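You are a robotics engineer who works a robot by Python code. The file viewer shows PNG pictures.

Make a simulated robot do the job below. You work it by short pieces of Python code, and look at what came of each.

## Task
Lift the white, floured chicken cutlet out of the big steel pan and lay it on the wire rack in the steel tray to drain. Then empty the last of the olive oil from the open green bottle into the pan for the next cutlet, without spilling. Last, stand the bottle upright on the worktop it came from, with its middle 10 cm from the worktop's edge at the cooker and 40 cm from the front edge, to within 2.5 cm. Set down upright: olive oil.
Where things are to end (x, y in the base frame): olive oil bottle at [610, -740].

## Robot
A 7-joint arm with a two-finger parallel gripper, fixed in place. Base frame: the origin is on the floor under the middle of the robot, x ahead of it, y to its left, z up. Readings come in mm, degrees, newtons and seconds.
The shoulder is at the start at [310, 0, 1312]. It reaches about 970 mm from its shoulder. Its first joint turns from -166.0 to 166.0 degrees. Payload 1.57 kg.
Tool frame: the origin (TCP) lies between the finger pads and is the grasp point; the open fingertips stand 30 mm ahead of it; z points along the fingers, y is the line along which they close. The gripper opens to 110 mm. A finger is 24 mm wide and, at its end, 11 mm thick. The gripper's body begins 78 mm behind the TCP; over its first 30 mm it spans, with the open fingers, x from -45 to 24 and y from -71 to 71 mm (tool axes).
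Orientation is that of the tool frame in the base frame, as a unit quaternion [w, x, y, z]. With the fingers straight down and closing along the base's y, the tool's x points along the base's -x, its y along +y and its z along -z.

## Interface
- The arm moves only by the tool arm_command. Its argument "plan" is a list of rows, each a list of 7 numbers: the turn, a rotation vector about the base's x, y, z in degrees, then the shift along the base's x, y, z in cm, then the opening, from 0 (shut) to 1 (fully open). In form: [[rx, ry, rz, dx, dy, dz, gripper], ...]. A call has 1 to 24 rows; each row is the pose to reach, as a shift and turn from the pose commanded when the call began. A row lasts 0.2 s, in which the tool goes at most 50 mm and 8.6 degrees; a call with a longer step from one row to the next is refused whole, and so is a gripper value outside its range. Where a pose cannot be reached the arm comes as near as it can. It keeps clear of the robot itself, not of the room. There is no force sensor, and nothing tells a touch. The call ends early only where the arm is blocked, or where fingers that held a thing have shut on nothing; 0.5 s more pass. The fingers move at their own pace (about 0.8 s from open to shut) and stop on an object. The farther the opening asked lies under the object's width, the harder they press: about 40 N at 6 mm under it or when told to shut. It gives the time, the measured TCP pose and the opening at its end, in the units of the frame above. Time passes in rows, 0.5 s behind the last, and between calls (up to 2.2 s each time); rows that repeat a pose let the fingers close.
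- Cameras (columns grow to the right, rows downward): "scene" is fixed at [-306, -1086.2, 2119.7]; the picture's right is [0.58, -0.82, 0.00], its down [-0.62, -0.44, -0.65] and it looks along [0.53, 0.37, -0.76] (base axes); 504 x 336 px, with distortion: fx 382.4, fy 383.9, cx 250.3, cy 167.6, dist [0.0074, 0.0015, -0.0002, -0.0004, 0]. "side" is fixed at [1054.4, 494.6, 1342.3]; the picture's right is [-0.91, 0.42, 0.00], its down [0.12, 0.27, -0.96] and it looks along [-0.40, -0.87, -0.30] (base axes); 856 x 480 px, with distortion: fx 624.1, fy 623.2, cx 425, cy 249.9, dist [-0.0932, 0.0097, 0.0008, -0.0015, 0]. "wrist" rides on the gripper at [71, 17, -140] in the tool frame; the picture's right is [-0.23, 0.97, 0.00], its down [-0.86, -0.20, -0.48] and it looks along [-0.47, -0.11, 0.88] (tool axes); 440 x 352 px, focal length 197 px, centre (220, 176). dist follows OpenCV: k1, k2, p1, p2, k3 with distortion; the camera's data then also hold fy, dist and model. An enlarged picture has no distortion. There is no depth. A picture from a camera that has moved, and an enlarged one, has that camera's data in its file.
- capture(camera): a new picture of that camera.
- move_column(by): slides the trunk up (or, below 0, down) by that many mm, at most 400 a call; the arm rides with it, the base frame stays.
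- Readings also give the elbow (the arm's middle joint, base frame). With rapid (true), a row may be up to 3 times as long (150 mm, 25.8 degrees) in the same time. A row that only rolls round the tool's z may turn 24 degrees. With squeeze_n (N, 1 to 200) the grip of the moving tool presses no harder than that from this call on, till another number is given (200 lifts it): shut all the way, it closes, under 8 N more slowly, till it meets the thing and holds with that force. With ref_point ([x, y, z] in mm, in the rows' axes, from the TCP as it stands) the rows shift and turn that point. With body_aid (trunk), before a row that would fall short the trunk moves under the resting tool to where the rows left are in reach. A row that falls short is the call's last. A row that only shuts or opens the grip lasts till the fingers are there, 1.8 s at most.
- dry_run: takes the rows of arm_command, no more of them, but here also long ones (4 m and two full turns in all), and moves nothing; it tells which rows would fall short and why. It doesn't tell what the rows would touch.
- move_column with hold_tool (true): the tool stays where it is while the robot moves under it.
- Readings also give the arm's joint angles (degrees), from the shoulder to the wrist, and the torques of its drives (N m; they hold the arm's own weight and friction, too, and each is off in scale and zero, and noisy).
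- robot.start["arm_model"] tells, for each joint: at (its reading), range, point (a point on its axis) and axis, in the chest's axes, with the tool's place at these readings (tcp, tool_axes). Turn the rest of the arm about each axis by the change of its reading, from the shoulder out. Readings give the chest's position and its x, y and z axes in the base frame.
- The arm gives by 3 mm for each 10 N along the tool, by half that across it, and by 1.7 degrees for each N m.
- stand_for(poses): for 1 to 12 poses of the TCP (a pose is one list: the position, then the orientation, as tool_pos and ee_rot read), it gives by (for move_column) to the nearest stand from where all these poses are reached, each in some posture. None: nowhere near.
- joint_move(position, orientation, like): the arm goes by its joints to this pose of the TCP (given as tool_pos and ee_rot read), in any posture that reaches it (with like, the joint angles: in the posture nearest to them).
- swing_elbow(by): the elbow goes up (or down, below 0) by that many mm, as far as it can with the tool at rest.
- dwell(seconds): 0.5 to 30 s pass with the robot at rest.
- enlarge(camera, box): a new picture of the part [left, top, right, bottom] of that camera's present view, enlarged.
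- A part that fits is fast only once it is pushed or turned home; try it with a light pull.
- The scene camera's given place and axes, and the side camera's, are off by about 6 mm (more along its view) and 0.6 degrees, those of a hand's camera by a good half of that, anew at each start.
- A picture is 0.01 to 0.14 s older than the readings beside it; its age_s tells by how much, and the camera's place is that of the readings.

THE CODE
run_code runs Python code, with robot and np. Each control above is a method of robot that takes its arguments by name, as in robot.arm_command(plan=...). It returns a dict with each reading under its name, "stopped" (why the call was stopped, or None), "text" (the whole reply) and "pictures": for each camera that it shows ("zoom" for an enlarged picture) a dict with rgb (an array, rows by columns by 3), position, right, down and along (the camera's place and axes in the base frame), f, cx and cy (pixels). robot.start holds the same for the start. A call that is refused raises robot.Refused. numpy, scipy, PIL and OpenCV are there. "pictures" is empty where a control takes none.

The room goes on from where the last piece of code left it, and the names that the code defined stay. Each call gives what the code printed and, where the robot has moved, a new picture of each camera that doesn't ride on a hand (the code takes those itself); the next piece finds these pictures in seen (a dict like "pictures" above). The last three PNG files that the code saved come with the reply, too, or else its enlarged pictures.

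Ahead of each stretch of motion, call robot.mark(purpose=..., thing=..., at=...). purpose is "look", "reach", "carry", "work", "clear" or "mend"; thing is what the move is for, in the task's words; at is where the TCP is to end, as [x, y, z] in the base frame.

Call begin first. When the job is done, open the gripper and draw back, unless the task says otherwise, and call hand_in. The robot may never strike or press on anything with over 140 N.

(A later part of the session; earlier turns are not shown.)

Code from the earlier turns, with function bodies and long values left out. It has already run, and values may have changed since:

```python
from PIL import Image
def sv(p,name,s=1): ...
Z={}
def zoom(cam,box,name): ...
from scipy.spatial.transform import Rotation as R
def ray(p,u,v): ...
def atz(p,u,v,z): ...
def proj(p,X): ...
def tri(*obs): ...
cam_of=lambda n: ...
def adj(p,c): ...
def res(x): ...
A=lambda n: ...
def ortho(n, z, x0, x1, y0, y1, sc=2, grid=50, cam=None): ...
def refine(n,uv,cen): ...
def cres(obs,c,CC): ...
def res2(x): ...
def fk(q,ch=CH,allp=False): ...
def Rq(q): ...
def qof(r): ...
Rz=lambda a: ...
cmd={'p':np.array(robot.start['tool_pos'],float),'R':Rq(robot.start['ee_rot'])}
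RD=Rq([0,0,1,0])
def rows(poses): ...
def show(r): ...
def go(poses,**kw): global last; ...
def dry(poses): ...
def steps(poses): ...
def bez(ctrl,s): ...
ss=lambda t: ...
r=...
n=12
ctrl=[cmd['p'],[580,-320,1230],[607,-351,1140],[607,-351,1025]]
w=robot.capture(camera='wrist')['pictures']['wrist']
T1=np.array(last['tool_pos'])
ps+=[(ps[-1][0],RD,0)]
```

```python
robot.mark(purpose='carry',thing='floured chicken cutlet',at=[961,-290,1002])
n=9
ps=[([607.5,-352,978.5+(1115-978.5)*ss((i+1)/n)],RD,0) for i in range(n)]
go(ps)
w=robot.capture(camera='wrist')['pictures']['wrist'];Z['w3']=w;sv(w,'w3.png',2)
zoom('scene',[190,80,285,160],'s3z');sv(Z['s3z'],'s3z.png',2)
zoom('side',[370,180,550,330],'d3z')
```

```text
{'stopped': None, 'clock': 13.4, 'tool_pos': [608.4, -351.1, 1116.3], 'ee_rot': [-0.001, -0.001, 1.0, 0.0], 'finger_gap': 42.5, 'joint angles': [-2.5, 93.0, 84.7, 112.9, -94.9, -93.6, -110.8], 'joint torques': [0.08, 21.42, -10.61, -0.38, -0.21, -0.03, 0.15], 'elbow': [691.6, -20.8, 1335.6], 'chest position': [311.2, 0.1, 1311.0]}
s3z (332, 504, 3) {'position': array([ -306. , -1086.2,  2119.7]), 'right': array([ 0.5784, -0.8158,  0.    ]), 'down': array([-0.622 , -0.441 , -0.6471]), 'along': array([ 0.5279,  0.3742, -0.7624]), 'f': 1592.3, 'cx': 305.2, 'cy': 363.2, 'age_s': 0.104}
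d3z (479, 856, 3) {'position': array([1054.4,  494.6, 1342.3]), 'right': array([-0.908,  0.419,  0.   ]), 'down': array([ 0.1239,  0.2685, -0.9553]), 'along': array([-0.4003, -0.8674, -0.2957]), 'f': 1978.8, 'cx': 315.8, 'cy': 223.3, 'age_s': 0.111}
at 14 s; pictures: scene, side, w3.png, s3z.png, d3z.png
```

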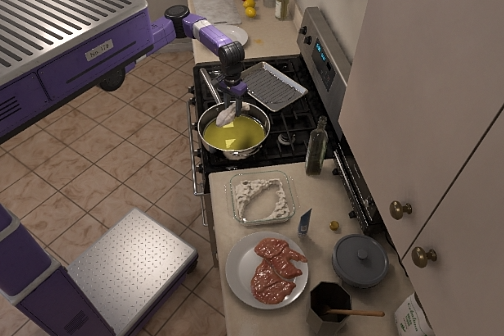

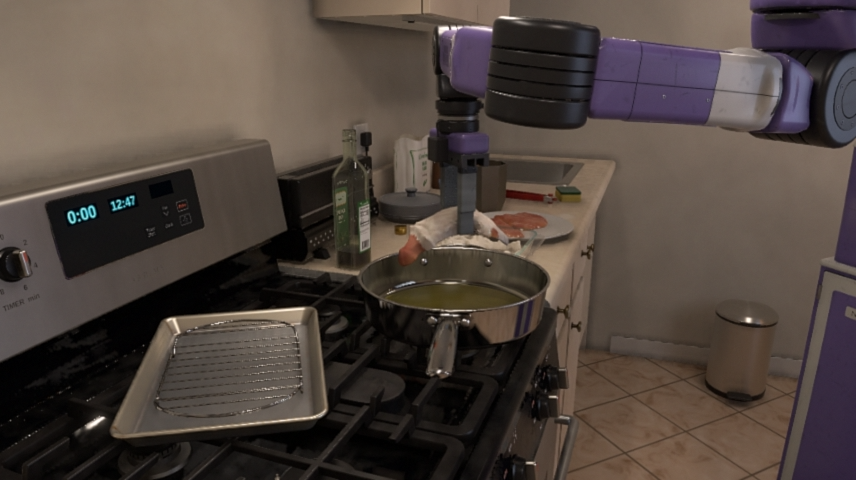

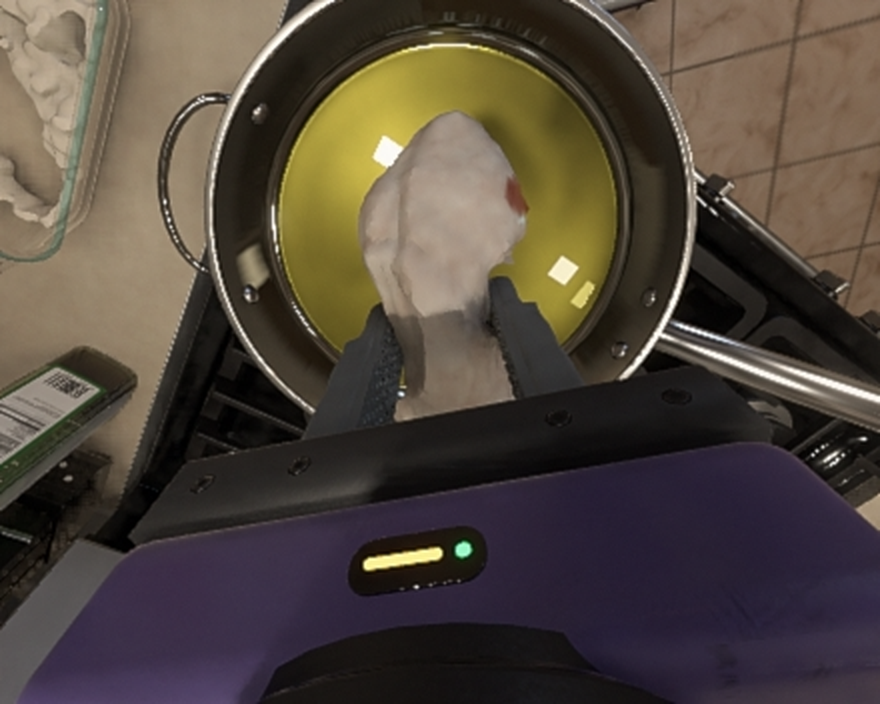

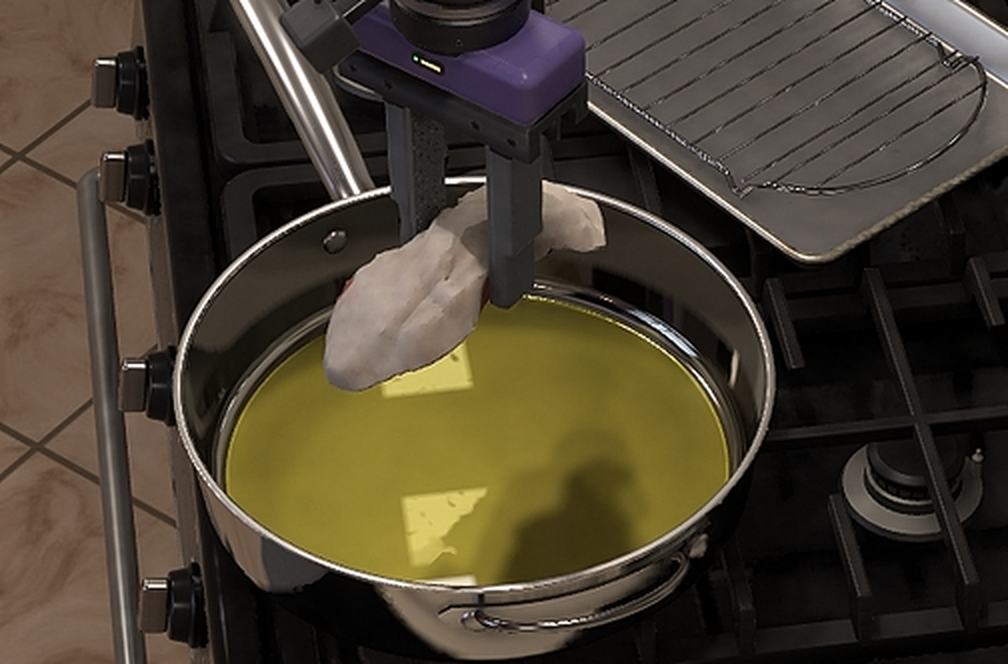

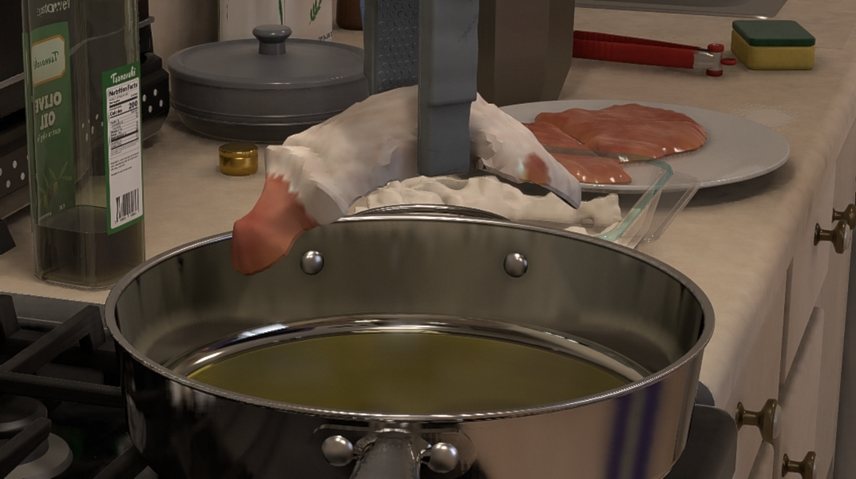

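```python
n=17
ctrl=[cmd['p'],[700,-340,1150],[966,-275,1150],[966,-266,1058]]
ps=[(bez(ctrl,ss((i+1)/n)),Rz(77*ss((i+1)/(n-1)))*RD,0) for i in range(n)]
steps(ps);r=dry(ps)
if 'every row is in reach' in r['text']:
    go(ps)
    w=robot.capture(camera='wrist')['pictures']['wrist'];Z['w4']=w;sv(w,'w4.png',2)
    zoom('scene',[222,45,318,118],'s4z');sv(Z['s4z'],'s4z.png',2)
    zoom('side',[95,255,345,450],'d4z')
```

```text
n 17 mm [3, 9, 16, 23, 30, 36, 41, 43, 43, 39, 34, 28, 21, 16, 12, 8, 3] deg [0.9, 2.4, 3.8, 4.9, 5.8, 6.5, 7.0, 7.2, 7.2, 7.0, 6.5, 5.8, 4.9, 3.8, 2.4, 0.9, 0.0]
every row is in reach
{'stopped': None, 'clock': 17.5, 'tool_pos': [965.4, -266.0, 1059.5], 'ee_rot': [0.001, -0.622, 0.783, -0.002], 'finger_gap': 37.6, 'joint angles': [4.0, 88.8, 88.3, 38.5, -87.8, -89.8, -119.5], 'joint torques': [-0.42, 30.38, -6.2, 0.98, -0.06, 0.09, 0.19], 'elbow': [684.7, -63.0, 1302.6], 'chest position': [310.8, 0.3, 1310.8]}
s4z (332, 504, 3) {'position': array([ -306. , -1086.2,  2119.7]), 'right': array([ 0.5784, -0.8158,  0.    ]), 'down': array([-0.622 , -0.441 , -0.6471]), 'along': array([ 0.5279,  0.3742, -0.7624]), 'f': 1745.8, 'cx': 161.9, 'cy': 557.0, 'age_s': 0.101}
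d4z (479, 856, 3) {'position': array([1054.4,  494.6, 1342.3]), 'right': array([-0.908,  0.419,  0.   ]), 'down': array([ 0.1239,  0.2685, -0.9553]), 'along': array([-0.4003, -0.8674, -0.2957]), 'f': 1478.2, 'cx': 927.0, 'cy': -12.1, 'age_s': 0.108}
at 18 s; pictures: scene, side, w4.png, s4z.png, d4z.png
```

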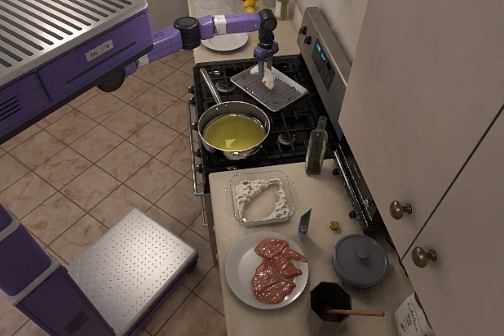

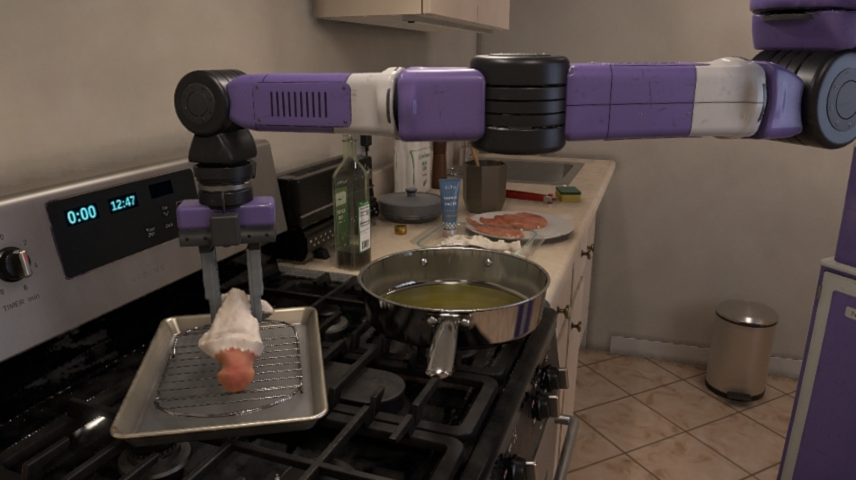

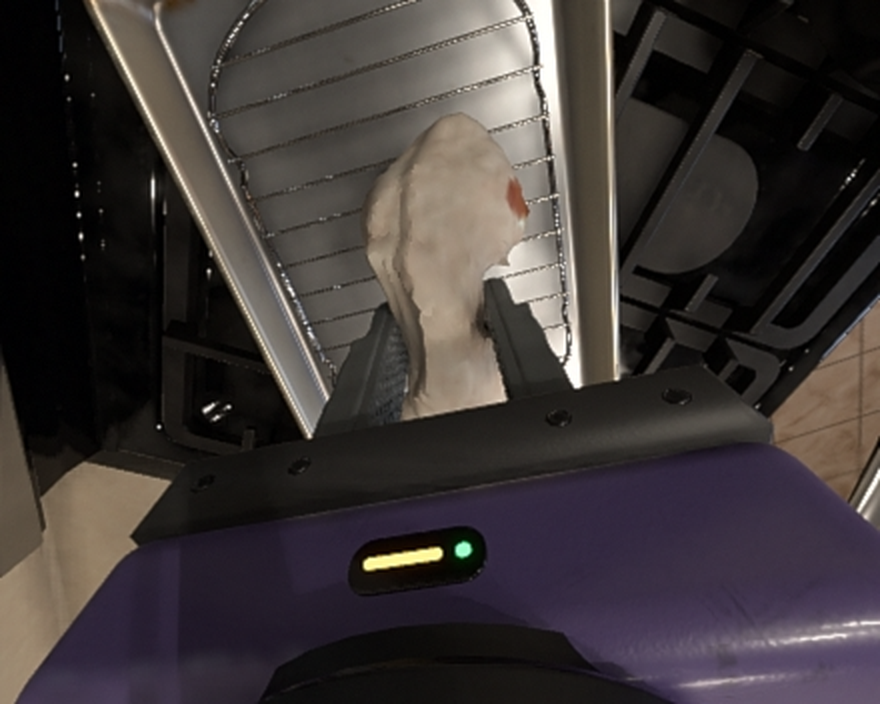

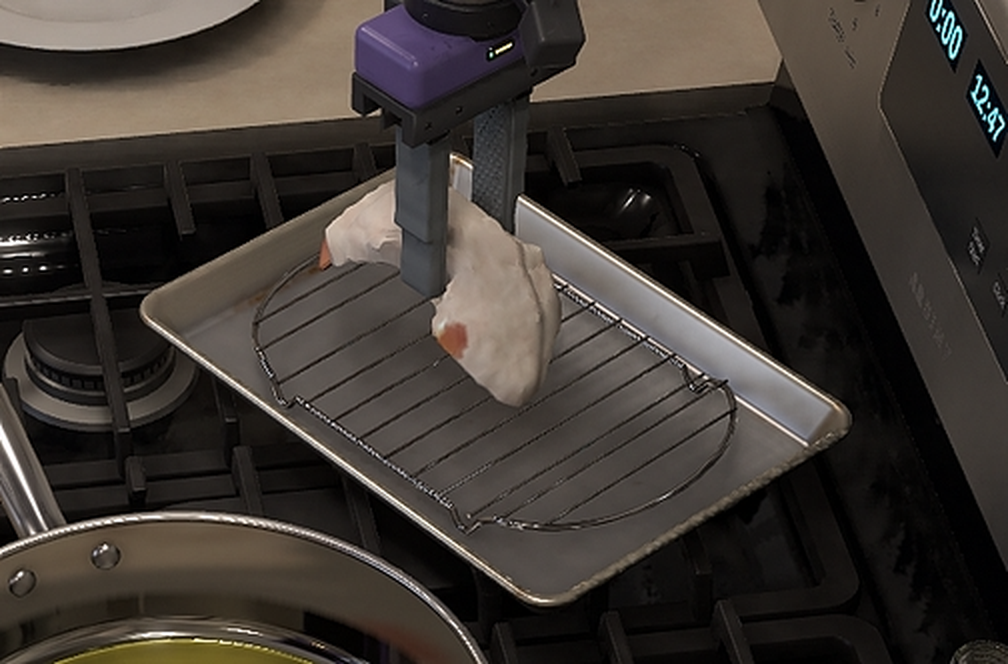

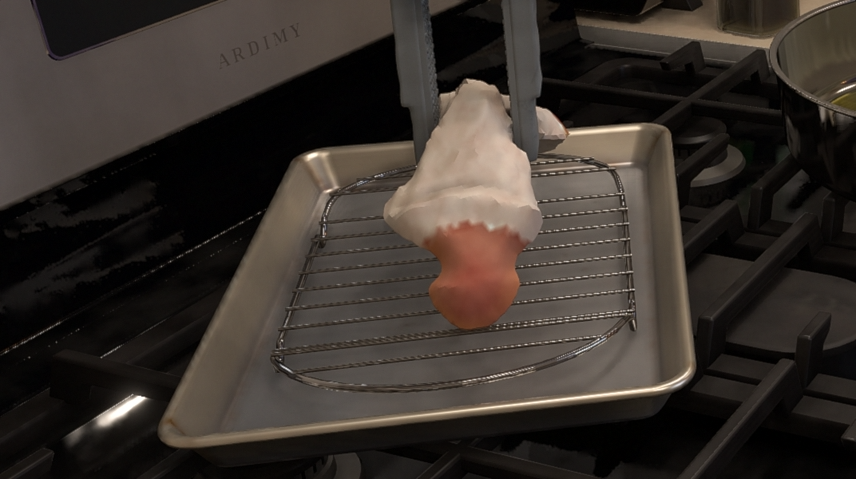

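```python
Image.fromarray(np.hstack([ortho('w4',967,820,1130,-470,-200,2),ortho('s_tray',967,820,1130,-470,-200,2),ortho('d_tray',967,820,1130,-470,-200,2)])).save('o.png')
print(tri((A('w4'),228,57),(A('s4z'),258,202)))
for z in(985,990,995):print(atz(A('d4z'),474,329,z))
R77=Rz(77)*RD
ctrl=[cmd['p'],[966,-266,1030],[960,-294,1035],[961,-291,1001]]
n=10
ps=[(bez(ctrl,ss((i+1)/n)),R77,0) for i in range(n)]
print(np.array([p[0] for p in ps]).round(0));r=dry(ps)
```

```text
(array([ 921. , -336.8,  998.2]), [1.9, 1.9])
[ 987.21163092 -168.44248137  985.        ]
[ 988.12074499 -159.28589039  990.        ]
[ 989.02985906 -150.12929941  995.        ]
[[ 966. -266. 1056.]
 [ 966. -267. 1050.]
 [ 965. -269. 1044.]
 [ 964. -274. 1038.]
 [ 963. -280. 1032.]
 [ 962. -285. 1026.]
 [ 961. -289. 1018.]
 [ 961. -291. 1010.]
 [ 961. -291. 1004.]
 [ 961. -291. 1001.]]
every row is in reach
at 18 s; pictures: scene, side, o.png
```

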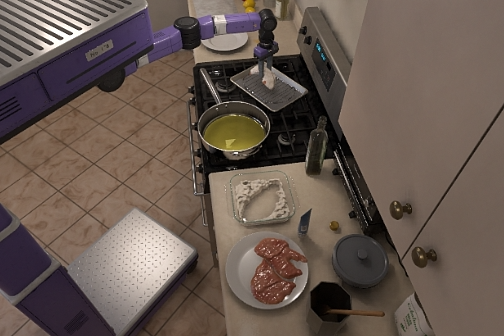

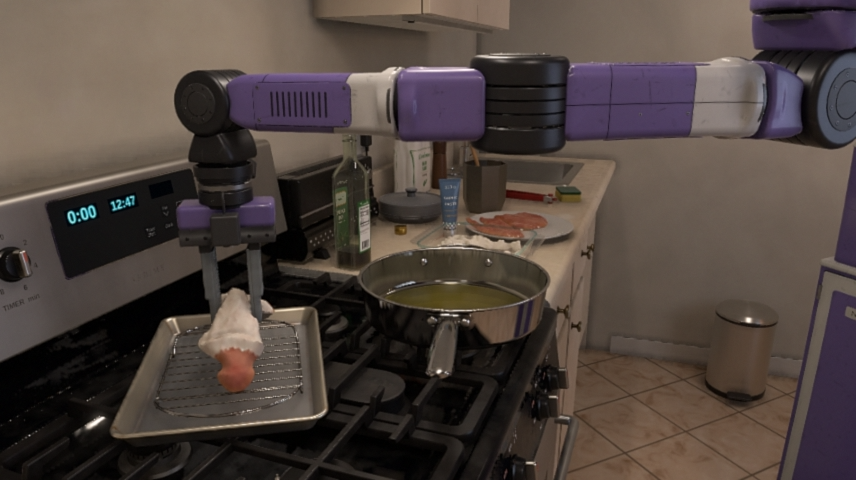

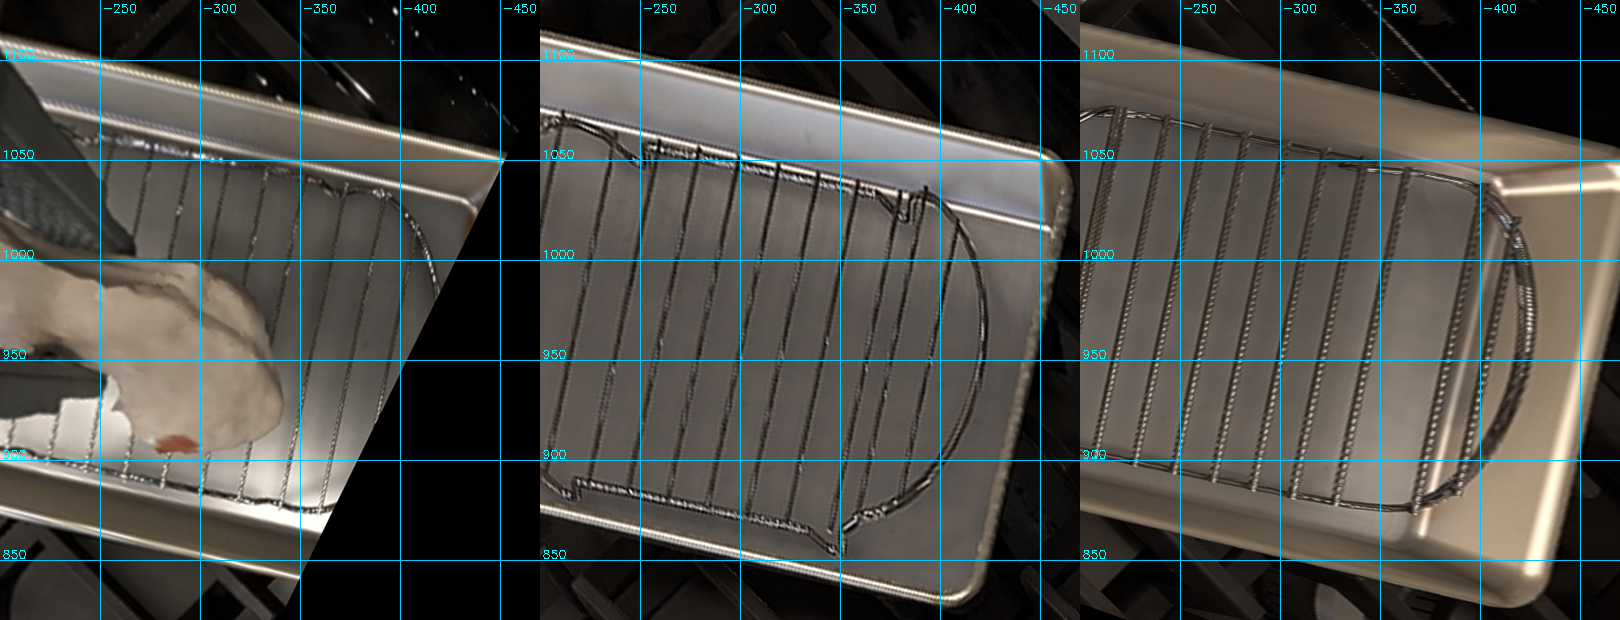

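```python
ctrl=[cmd['p'],[967,-266,1030],[962,-294,1035],[963,-291,1000]]
n=10
ps=[(bez(ctrl,ss((i+1)/n)),R77,0) for i in range(n)]
go(ps)
w=robot.capture(camera='wrist')['pictures']['wrist'];Z['w5']=w;sv(w,'w5.png',2)
zoom('scene',[222,45,318,118],'s5z');sv(Z['s5z'],'s5z.png',2)
zoom('side',[95,255,345,450],'d5z')
```

```text
{'stopped': None, 'clock': 20.5, 'tool_pos': [962.8, -292.0, 1000.0], 'ee_rot': [-0.001, -0.623, 0.783, 0.0], 'finger_gap': 36.7, 'joint angles': [10.9, 84.4, 89.9, 27.8, -87.4, -85.1, -115.8], 'joint torques': [-0.53, 30.49, -4.57, 0.27, -0.18, -0.06, 0.15], 'elbow': [678.6, -110.6, 1276.1], 'chest position': [311.7, 0.3, 1311.7]}
s5z (332, 504, 3) {'position': array([ -306. , -1086.2,  2119.7]), 'right': array([ 0.5784, -0.8158,  0.    ]), 'down': array([-0.622 , -0.441 , -0.6471]), 'along': array([ 0.5279,  0.3742, -0.7624]), 'f': 1745.8, 'cx': 161.9, 'cy': 557.0, 'age_s': 0.101}
d5z (479, 856, 3) {'position': array([1054.4,  494.6, 1342.3]), 'right': array([-0.908,  0.419,  0.   ]), 'down': array([ 0.1239,  0.2685, -0.9553]), 'along': array([-0.4003, -0.8674, -0.2957]), 'f': 1478.2, 'cx': 927.0, 'cy': -12.1, 'age_s': 0.109}
at 20 s; pictures: scene, side, w5.png, s5z.png, d5z.png
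```

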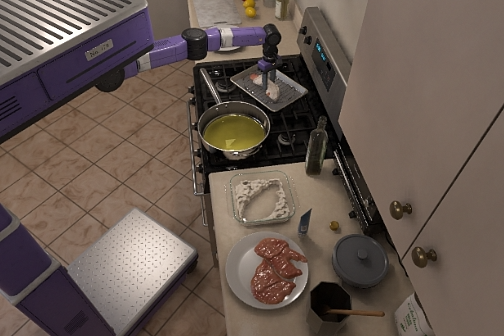

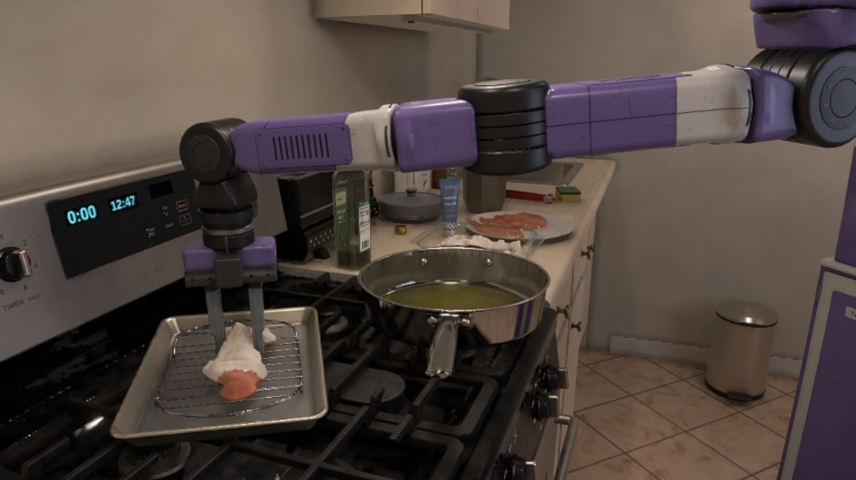

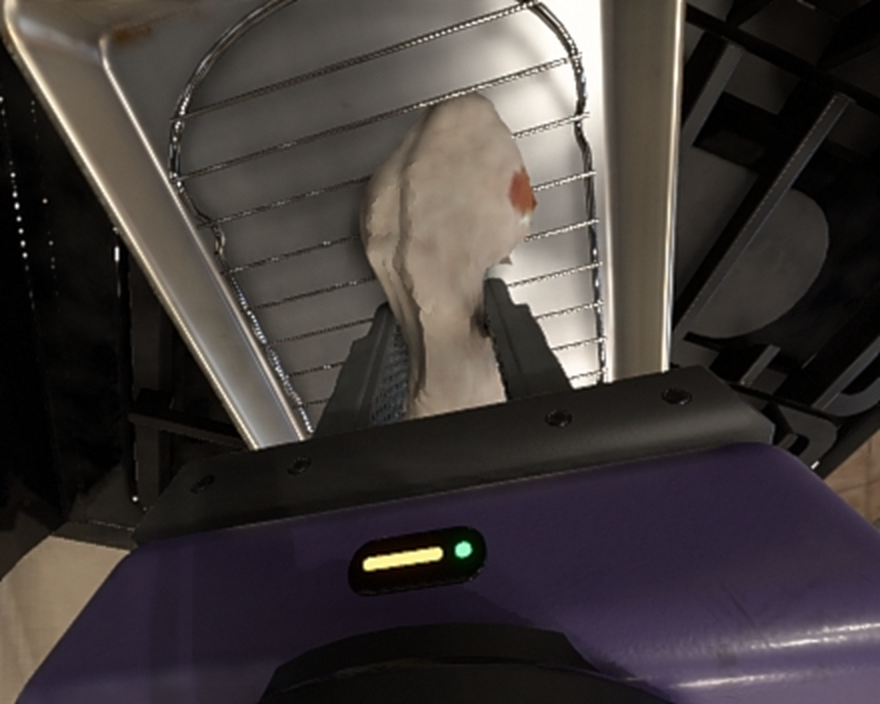

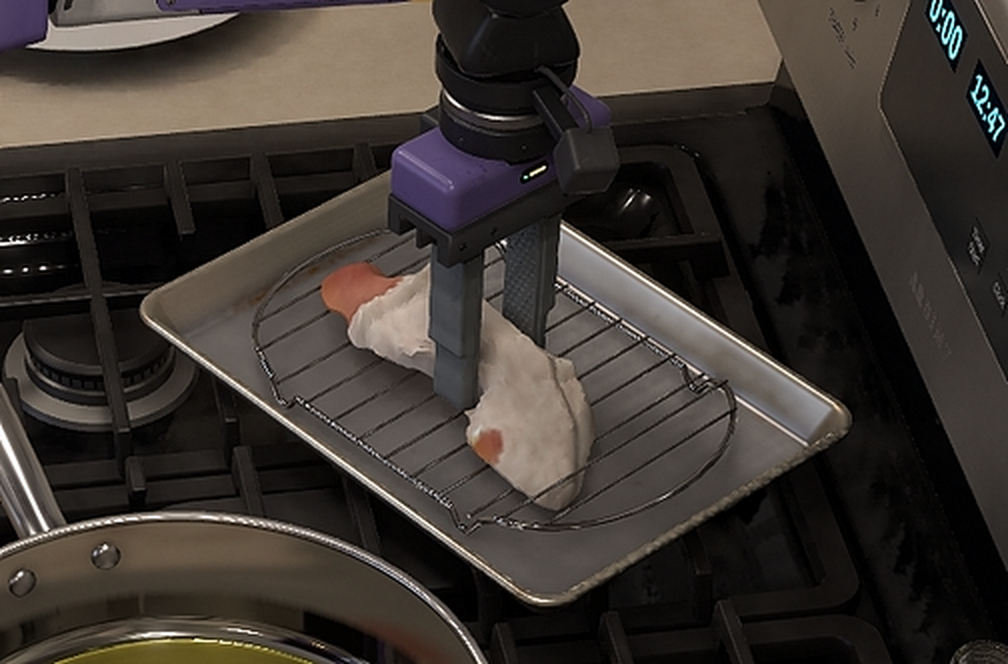

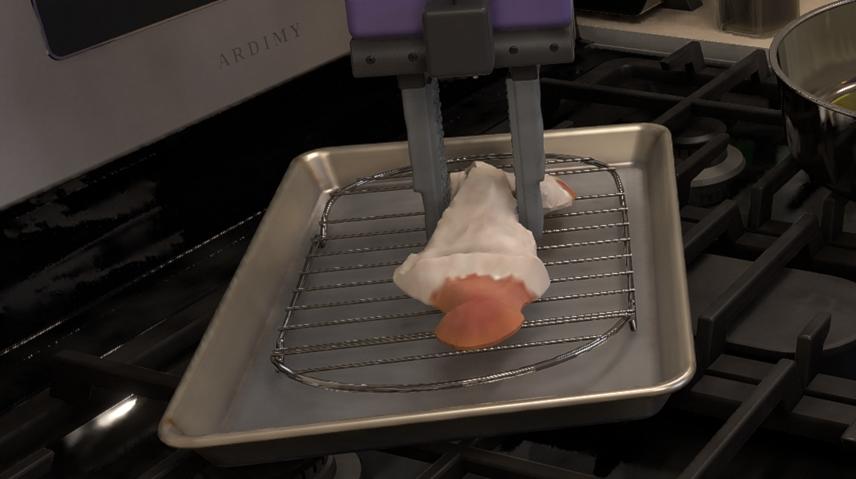

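```python
zoom('wrist',[180,20,290,110],'w5z');sv(Z['w5z'],'w5z.png',2)
zoom('scene',[255,80,295,110],'s5y');sv(Z['s5y'],'s5y.png',3)
print(tri((A('w5'),236,47),(A('s5z'),279,254)))
Image.fromarray(np.hstack([ortho('w5',968,850,1100,-450,-140,2.5),ortho('s5z',968,850,1100,-450,-140,2.5)])).save('o.png')
print(atz(A('d5z'),475,351,971))
```

```text
w5z (352, 440, 3) {'position': array([ 929.6, -356. , 1140.6]), 'right': array([-0.8977,  0.4406,  0.0023]), 'down': array([0.388 , 0.7881, 0.4778]), 'along': array([ 0.2087,  0.4298, -0.8784]), 'f': 769.0, 'cx': 161.3, 'cy': 610.1, 'age_s': 0.044}
s5y (332, 504, 3) {'position': array([ -306. , -1086.2,  2119.7]), 'right': array([ 0.5784, -0.8158,  0.    ]), 'down': array([-0.622 , -0.441 , -0.6471]), 'along': array([ 0.5279,  0.3742, -0.7624]), 'f': 4243.2, 'cx': -22.4, 'cy': 968.0, 'age_s': 0.101}
(array([ 910.8, -368. ,  952.4]), [1.8, 1.8])
[ 987.42320756 -172.56273081  971.        ]
at 20 s; pictures: w5z.png, s5y.png, o.png
```

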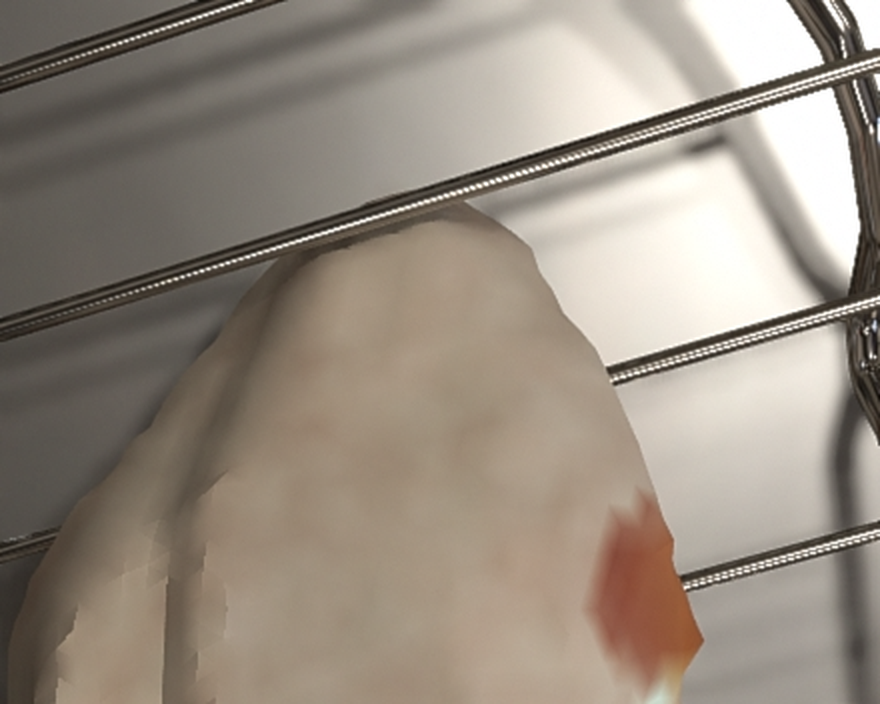

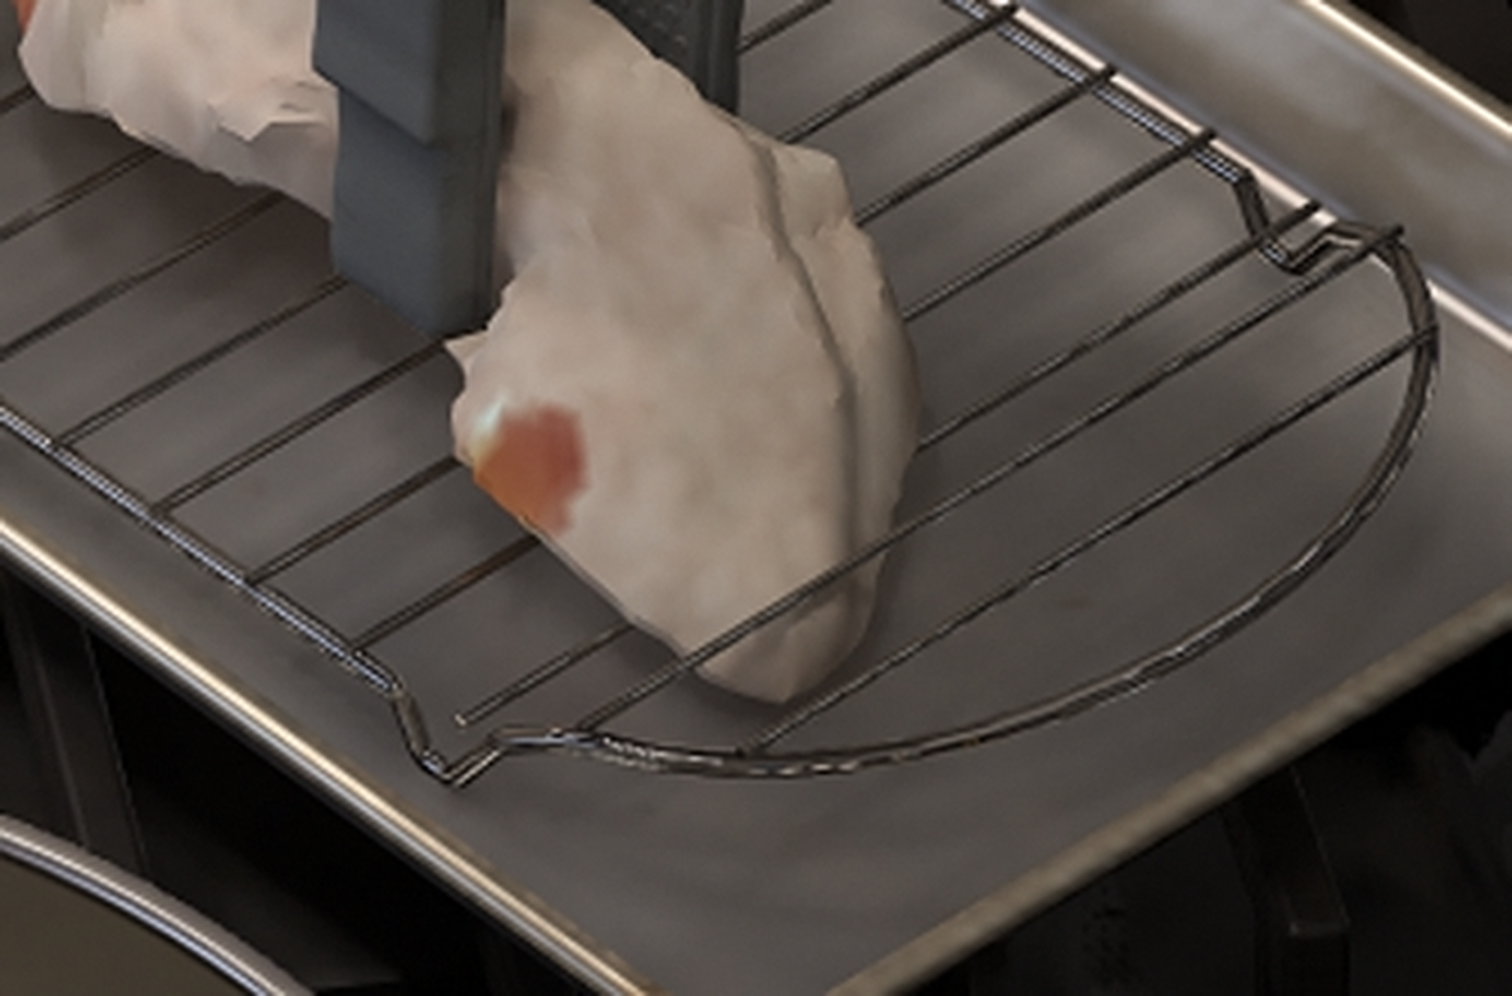

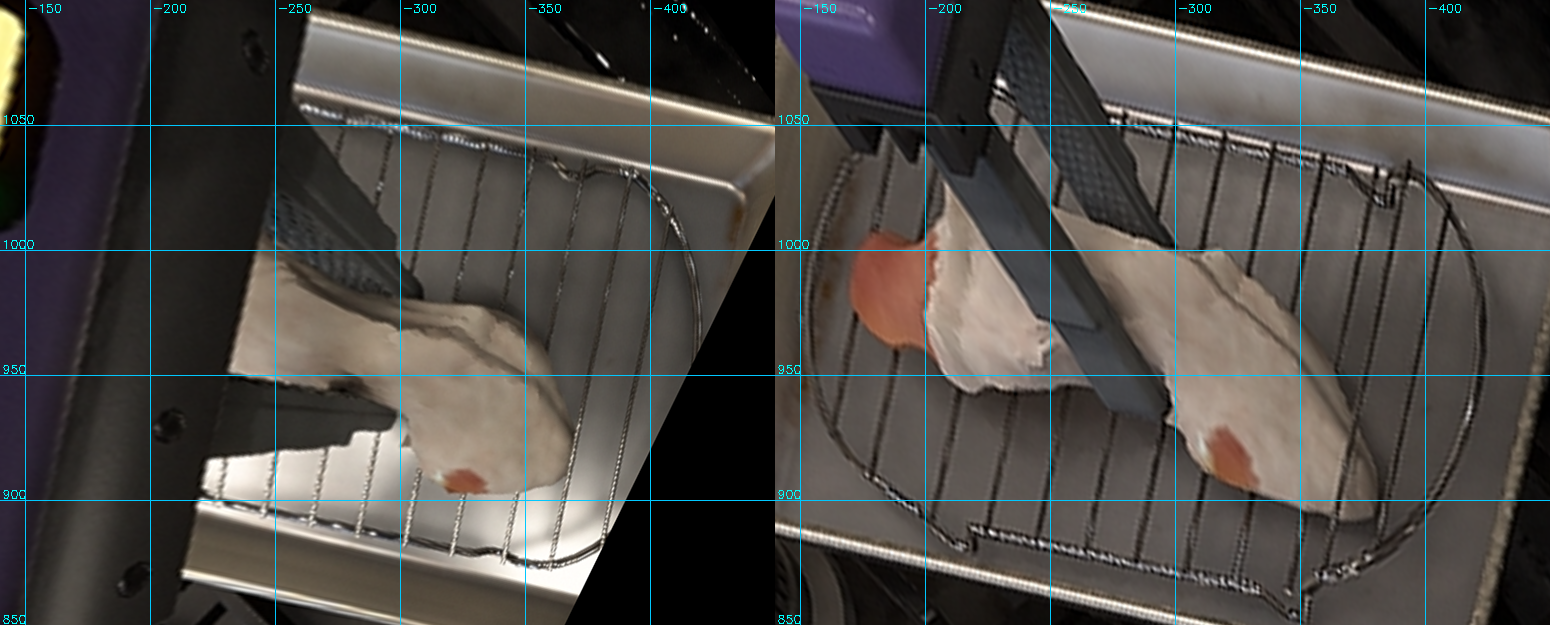

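```python
robot.mark(purpose='mend',thing='floured chicken cutlet',at=[968,-280,1001])
a=cmd['p'].copy();b=np.array([968,-280.5,1001.5])
go([(a+(b-a)*ss((i+1)/4),R77,0) for i in range(4)])
zoom('wrist',[150,15,320,150],'w6z');sv(Z['w6z'],'w6z.png',2)
zoom('scene',[235,58,305,110],'s6z');sv(Z['s6z'],'s6z.png',2)
zoom('side',[95,255,345,450],'d6z')
```

```text
{'stopped': None, 'clock': 21.5, 'tool_pos': [967.4, -280.8, 1002.6], 'ee_rot': [-0.001, -0.623, 0.783, 0.0], 'finger_gap': 36.9, 'joint angles': [9.8, 84.5, 89.6, 28.1, -87.1, -85.4, -115.0], 'joint torques': [0.21, 31.06, -4.36, 0.55, -0.03, 0.01, 0.2], 'elbow': [678.0, -103.2, 1275.9], 'chest position': [311.7, 0.3, 1311.7]}
w6z (352, 440, 3) {'position': array([ 934.4, -347.2, 1142.6]), 'right': array([-0.8975,  0.441 ,  0.0019]), 'down': array([0.3886, 0.7887, 0.4765]), 'along': array([ 0.2085,  0.4283, -0.8792]), 'f': 508.9, 'cx': 181.2, 'cy': 418.0, 'age_s': 0.027}
s6z (332, 504, 3) {'position': array([ -306. , -1086.2,  2119.7]), 'right': array([ 0.5784, -0.8158,  0.    ]), 'down': array([-0.622 , -0.441 , -0.6471]), 'along': array([ 0.5279,  0.3742, -0.7624]), 'f': 2452.4, 'cx': 125.7, 'cy': 699.4, 'age_s': 0.085}
d6z (479, 856, 3) {'position': array([1054.4,  494.6, 1342.3]), 'right': array([-0.908,  0.419,  0.   ]), 'down': array([ 0.1239,  0.2685, -0.9553]), 'along': array([-0.4003, -0.8674, -0.2957]), 'f': 1478.2, 'cx': 927.0, 'cy': -12.1, 'age_s': 0.092}
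at 22 s; pictures: scene, side, w6z.png, s6z.png, d6z.png
```

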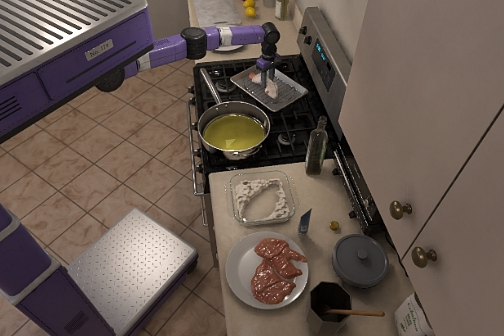

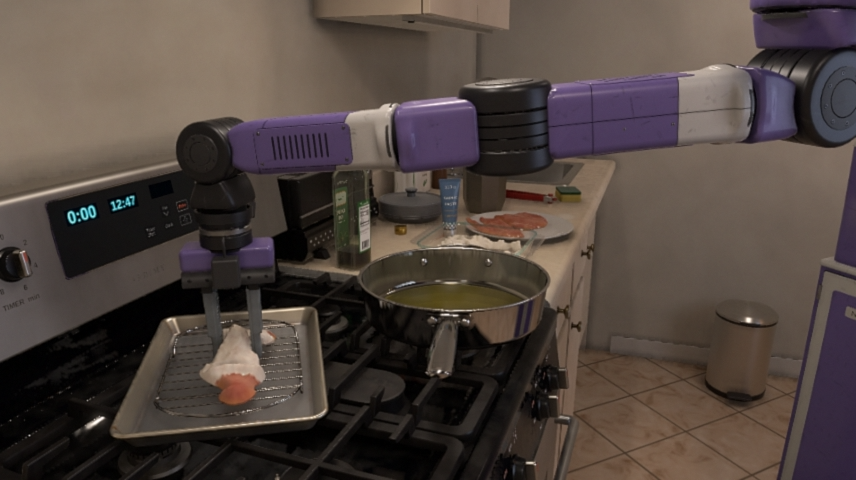

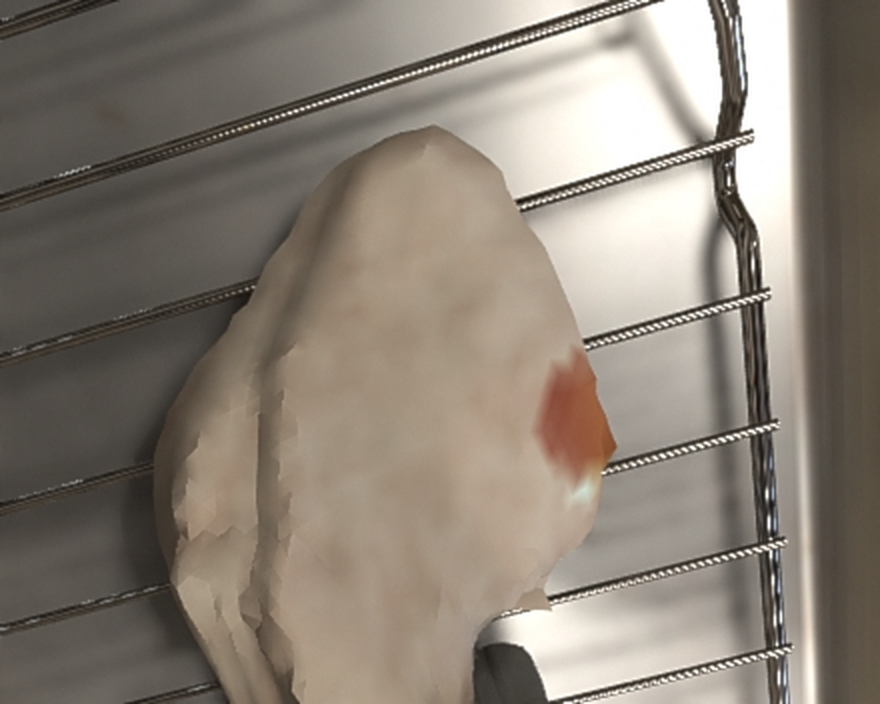

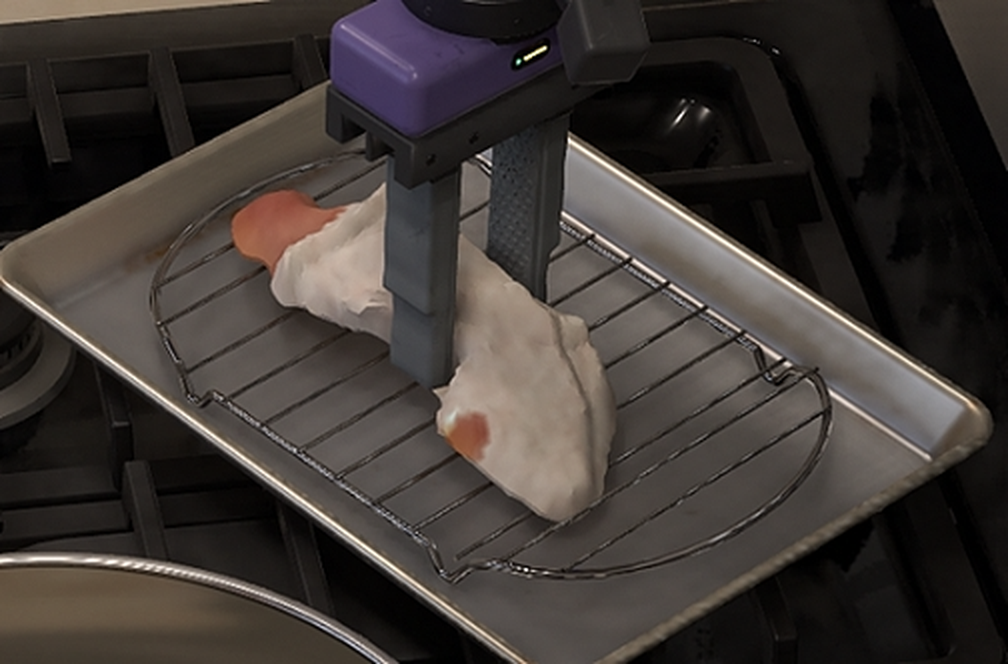

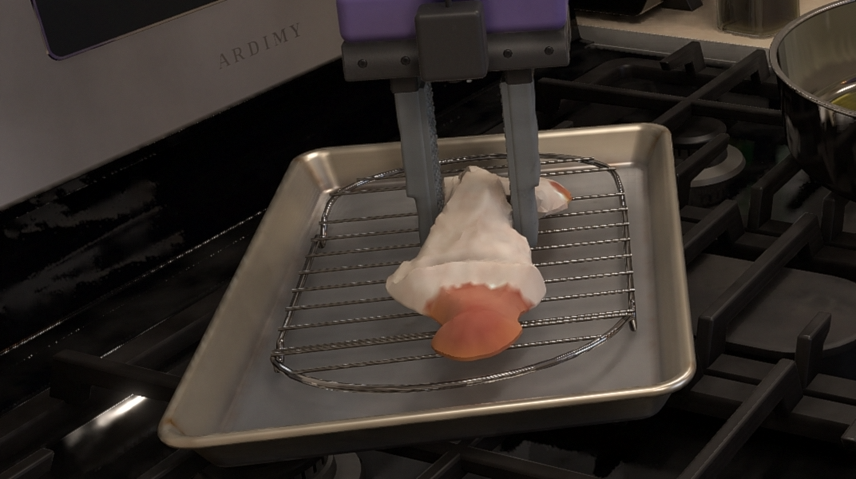

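```python
robot.mark(purpose='clear',thing='floured chicken cutlet',at=[955,-283,1085])
a=cmd['p'].copy()
ps=[(a,R77,1)]+[(bez([a,a+[0,0,50],[955,-283,1085]],ss((i+1)/6)),R77,1) for i in range(6)]
go(ps)
w=robot.capture(camera='wrist')['pictures']['wrist'];Z['w7']=w;sv(w,'w7.png',2)
zoom('scene',[228,52,312,114],'s7z');sv(Z['s7z'],'s7z.png',2)
zoom('side',[95,255,345,450],'d7z')
```

```text
{'stopped': None, 'clock': 23.9, 'tool_pos': [956.0, -281.6, 1085.7], 'ee_rot': [0.0, -0.623, 0.783, 0.0], 'finger_gap': 109.8, 'joint angles': [5.0, 91.5, 89.5, 39.5, -90.6, -91.4, -121.6], 'joint torques': [0.23, 28.54, -6.26, 0.4, -0.16, 0.06, 0.26], 'elbow': [688.7, -74.0, 1320.4], 'chest position': [311.6, 0.1, 1311.5]}
s7z (332, 504, 3) {'position': array([ -306. , -1086.2,  2119.7]), 'right': array([ 0.5784, -0.8158,  0.    ]), 'down': array([-0.622 , -0.441 , -0.6471]), 'along': array([ 0.5279,  0.3742, -0.7624]), 'f': 2057.1, 'cx': 146.1, 'cy': 618.7, 'age_s': 0.085}
d7z (479, 856, 3) {'position': array([1054.4,  494.6, 1342.3]), 'right': array([-0.908,  0.419,  0.   ]), 'down': array([ 0.1239,  0.2685, -0.9553]), 'along': array([-0.4003, -0.8674, -0.2957]), 'f': 1478.2, 'cx': 927.0, 'cy': -12.1, 'age_s': 0.092}
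at 24 s; pictures: scene, side, w7.png, s7z.png, d7z.png
```

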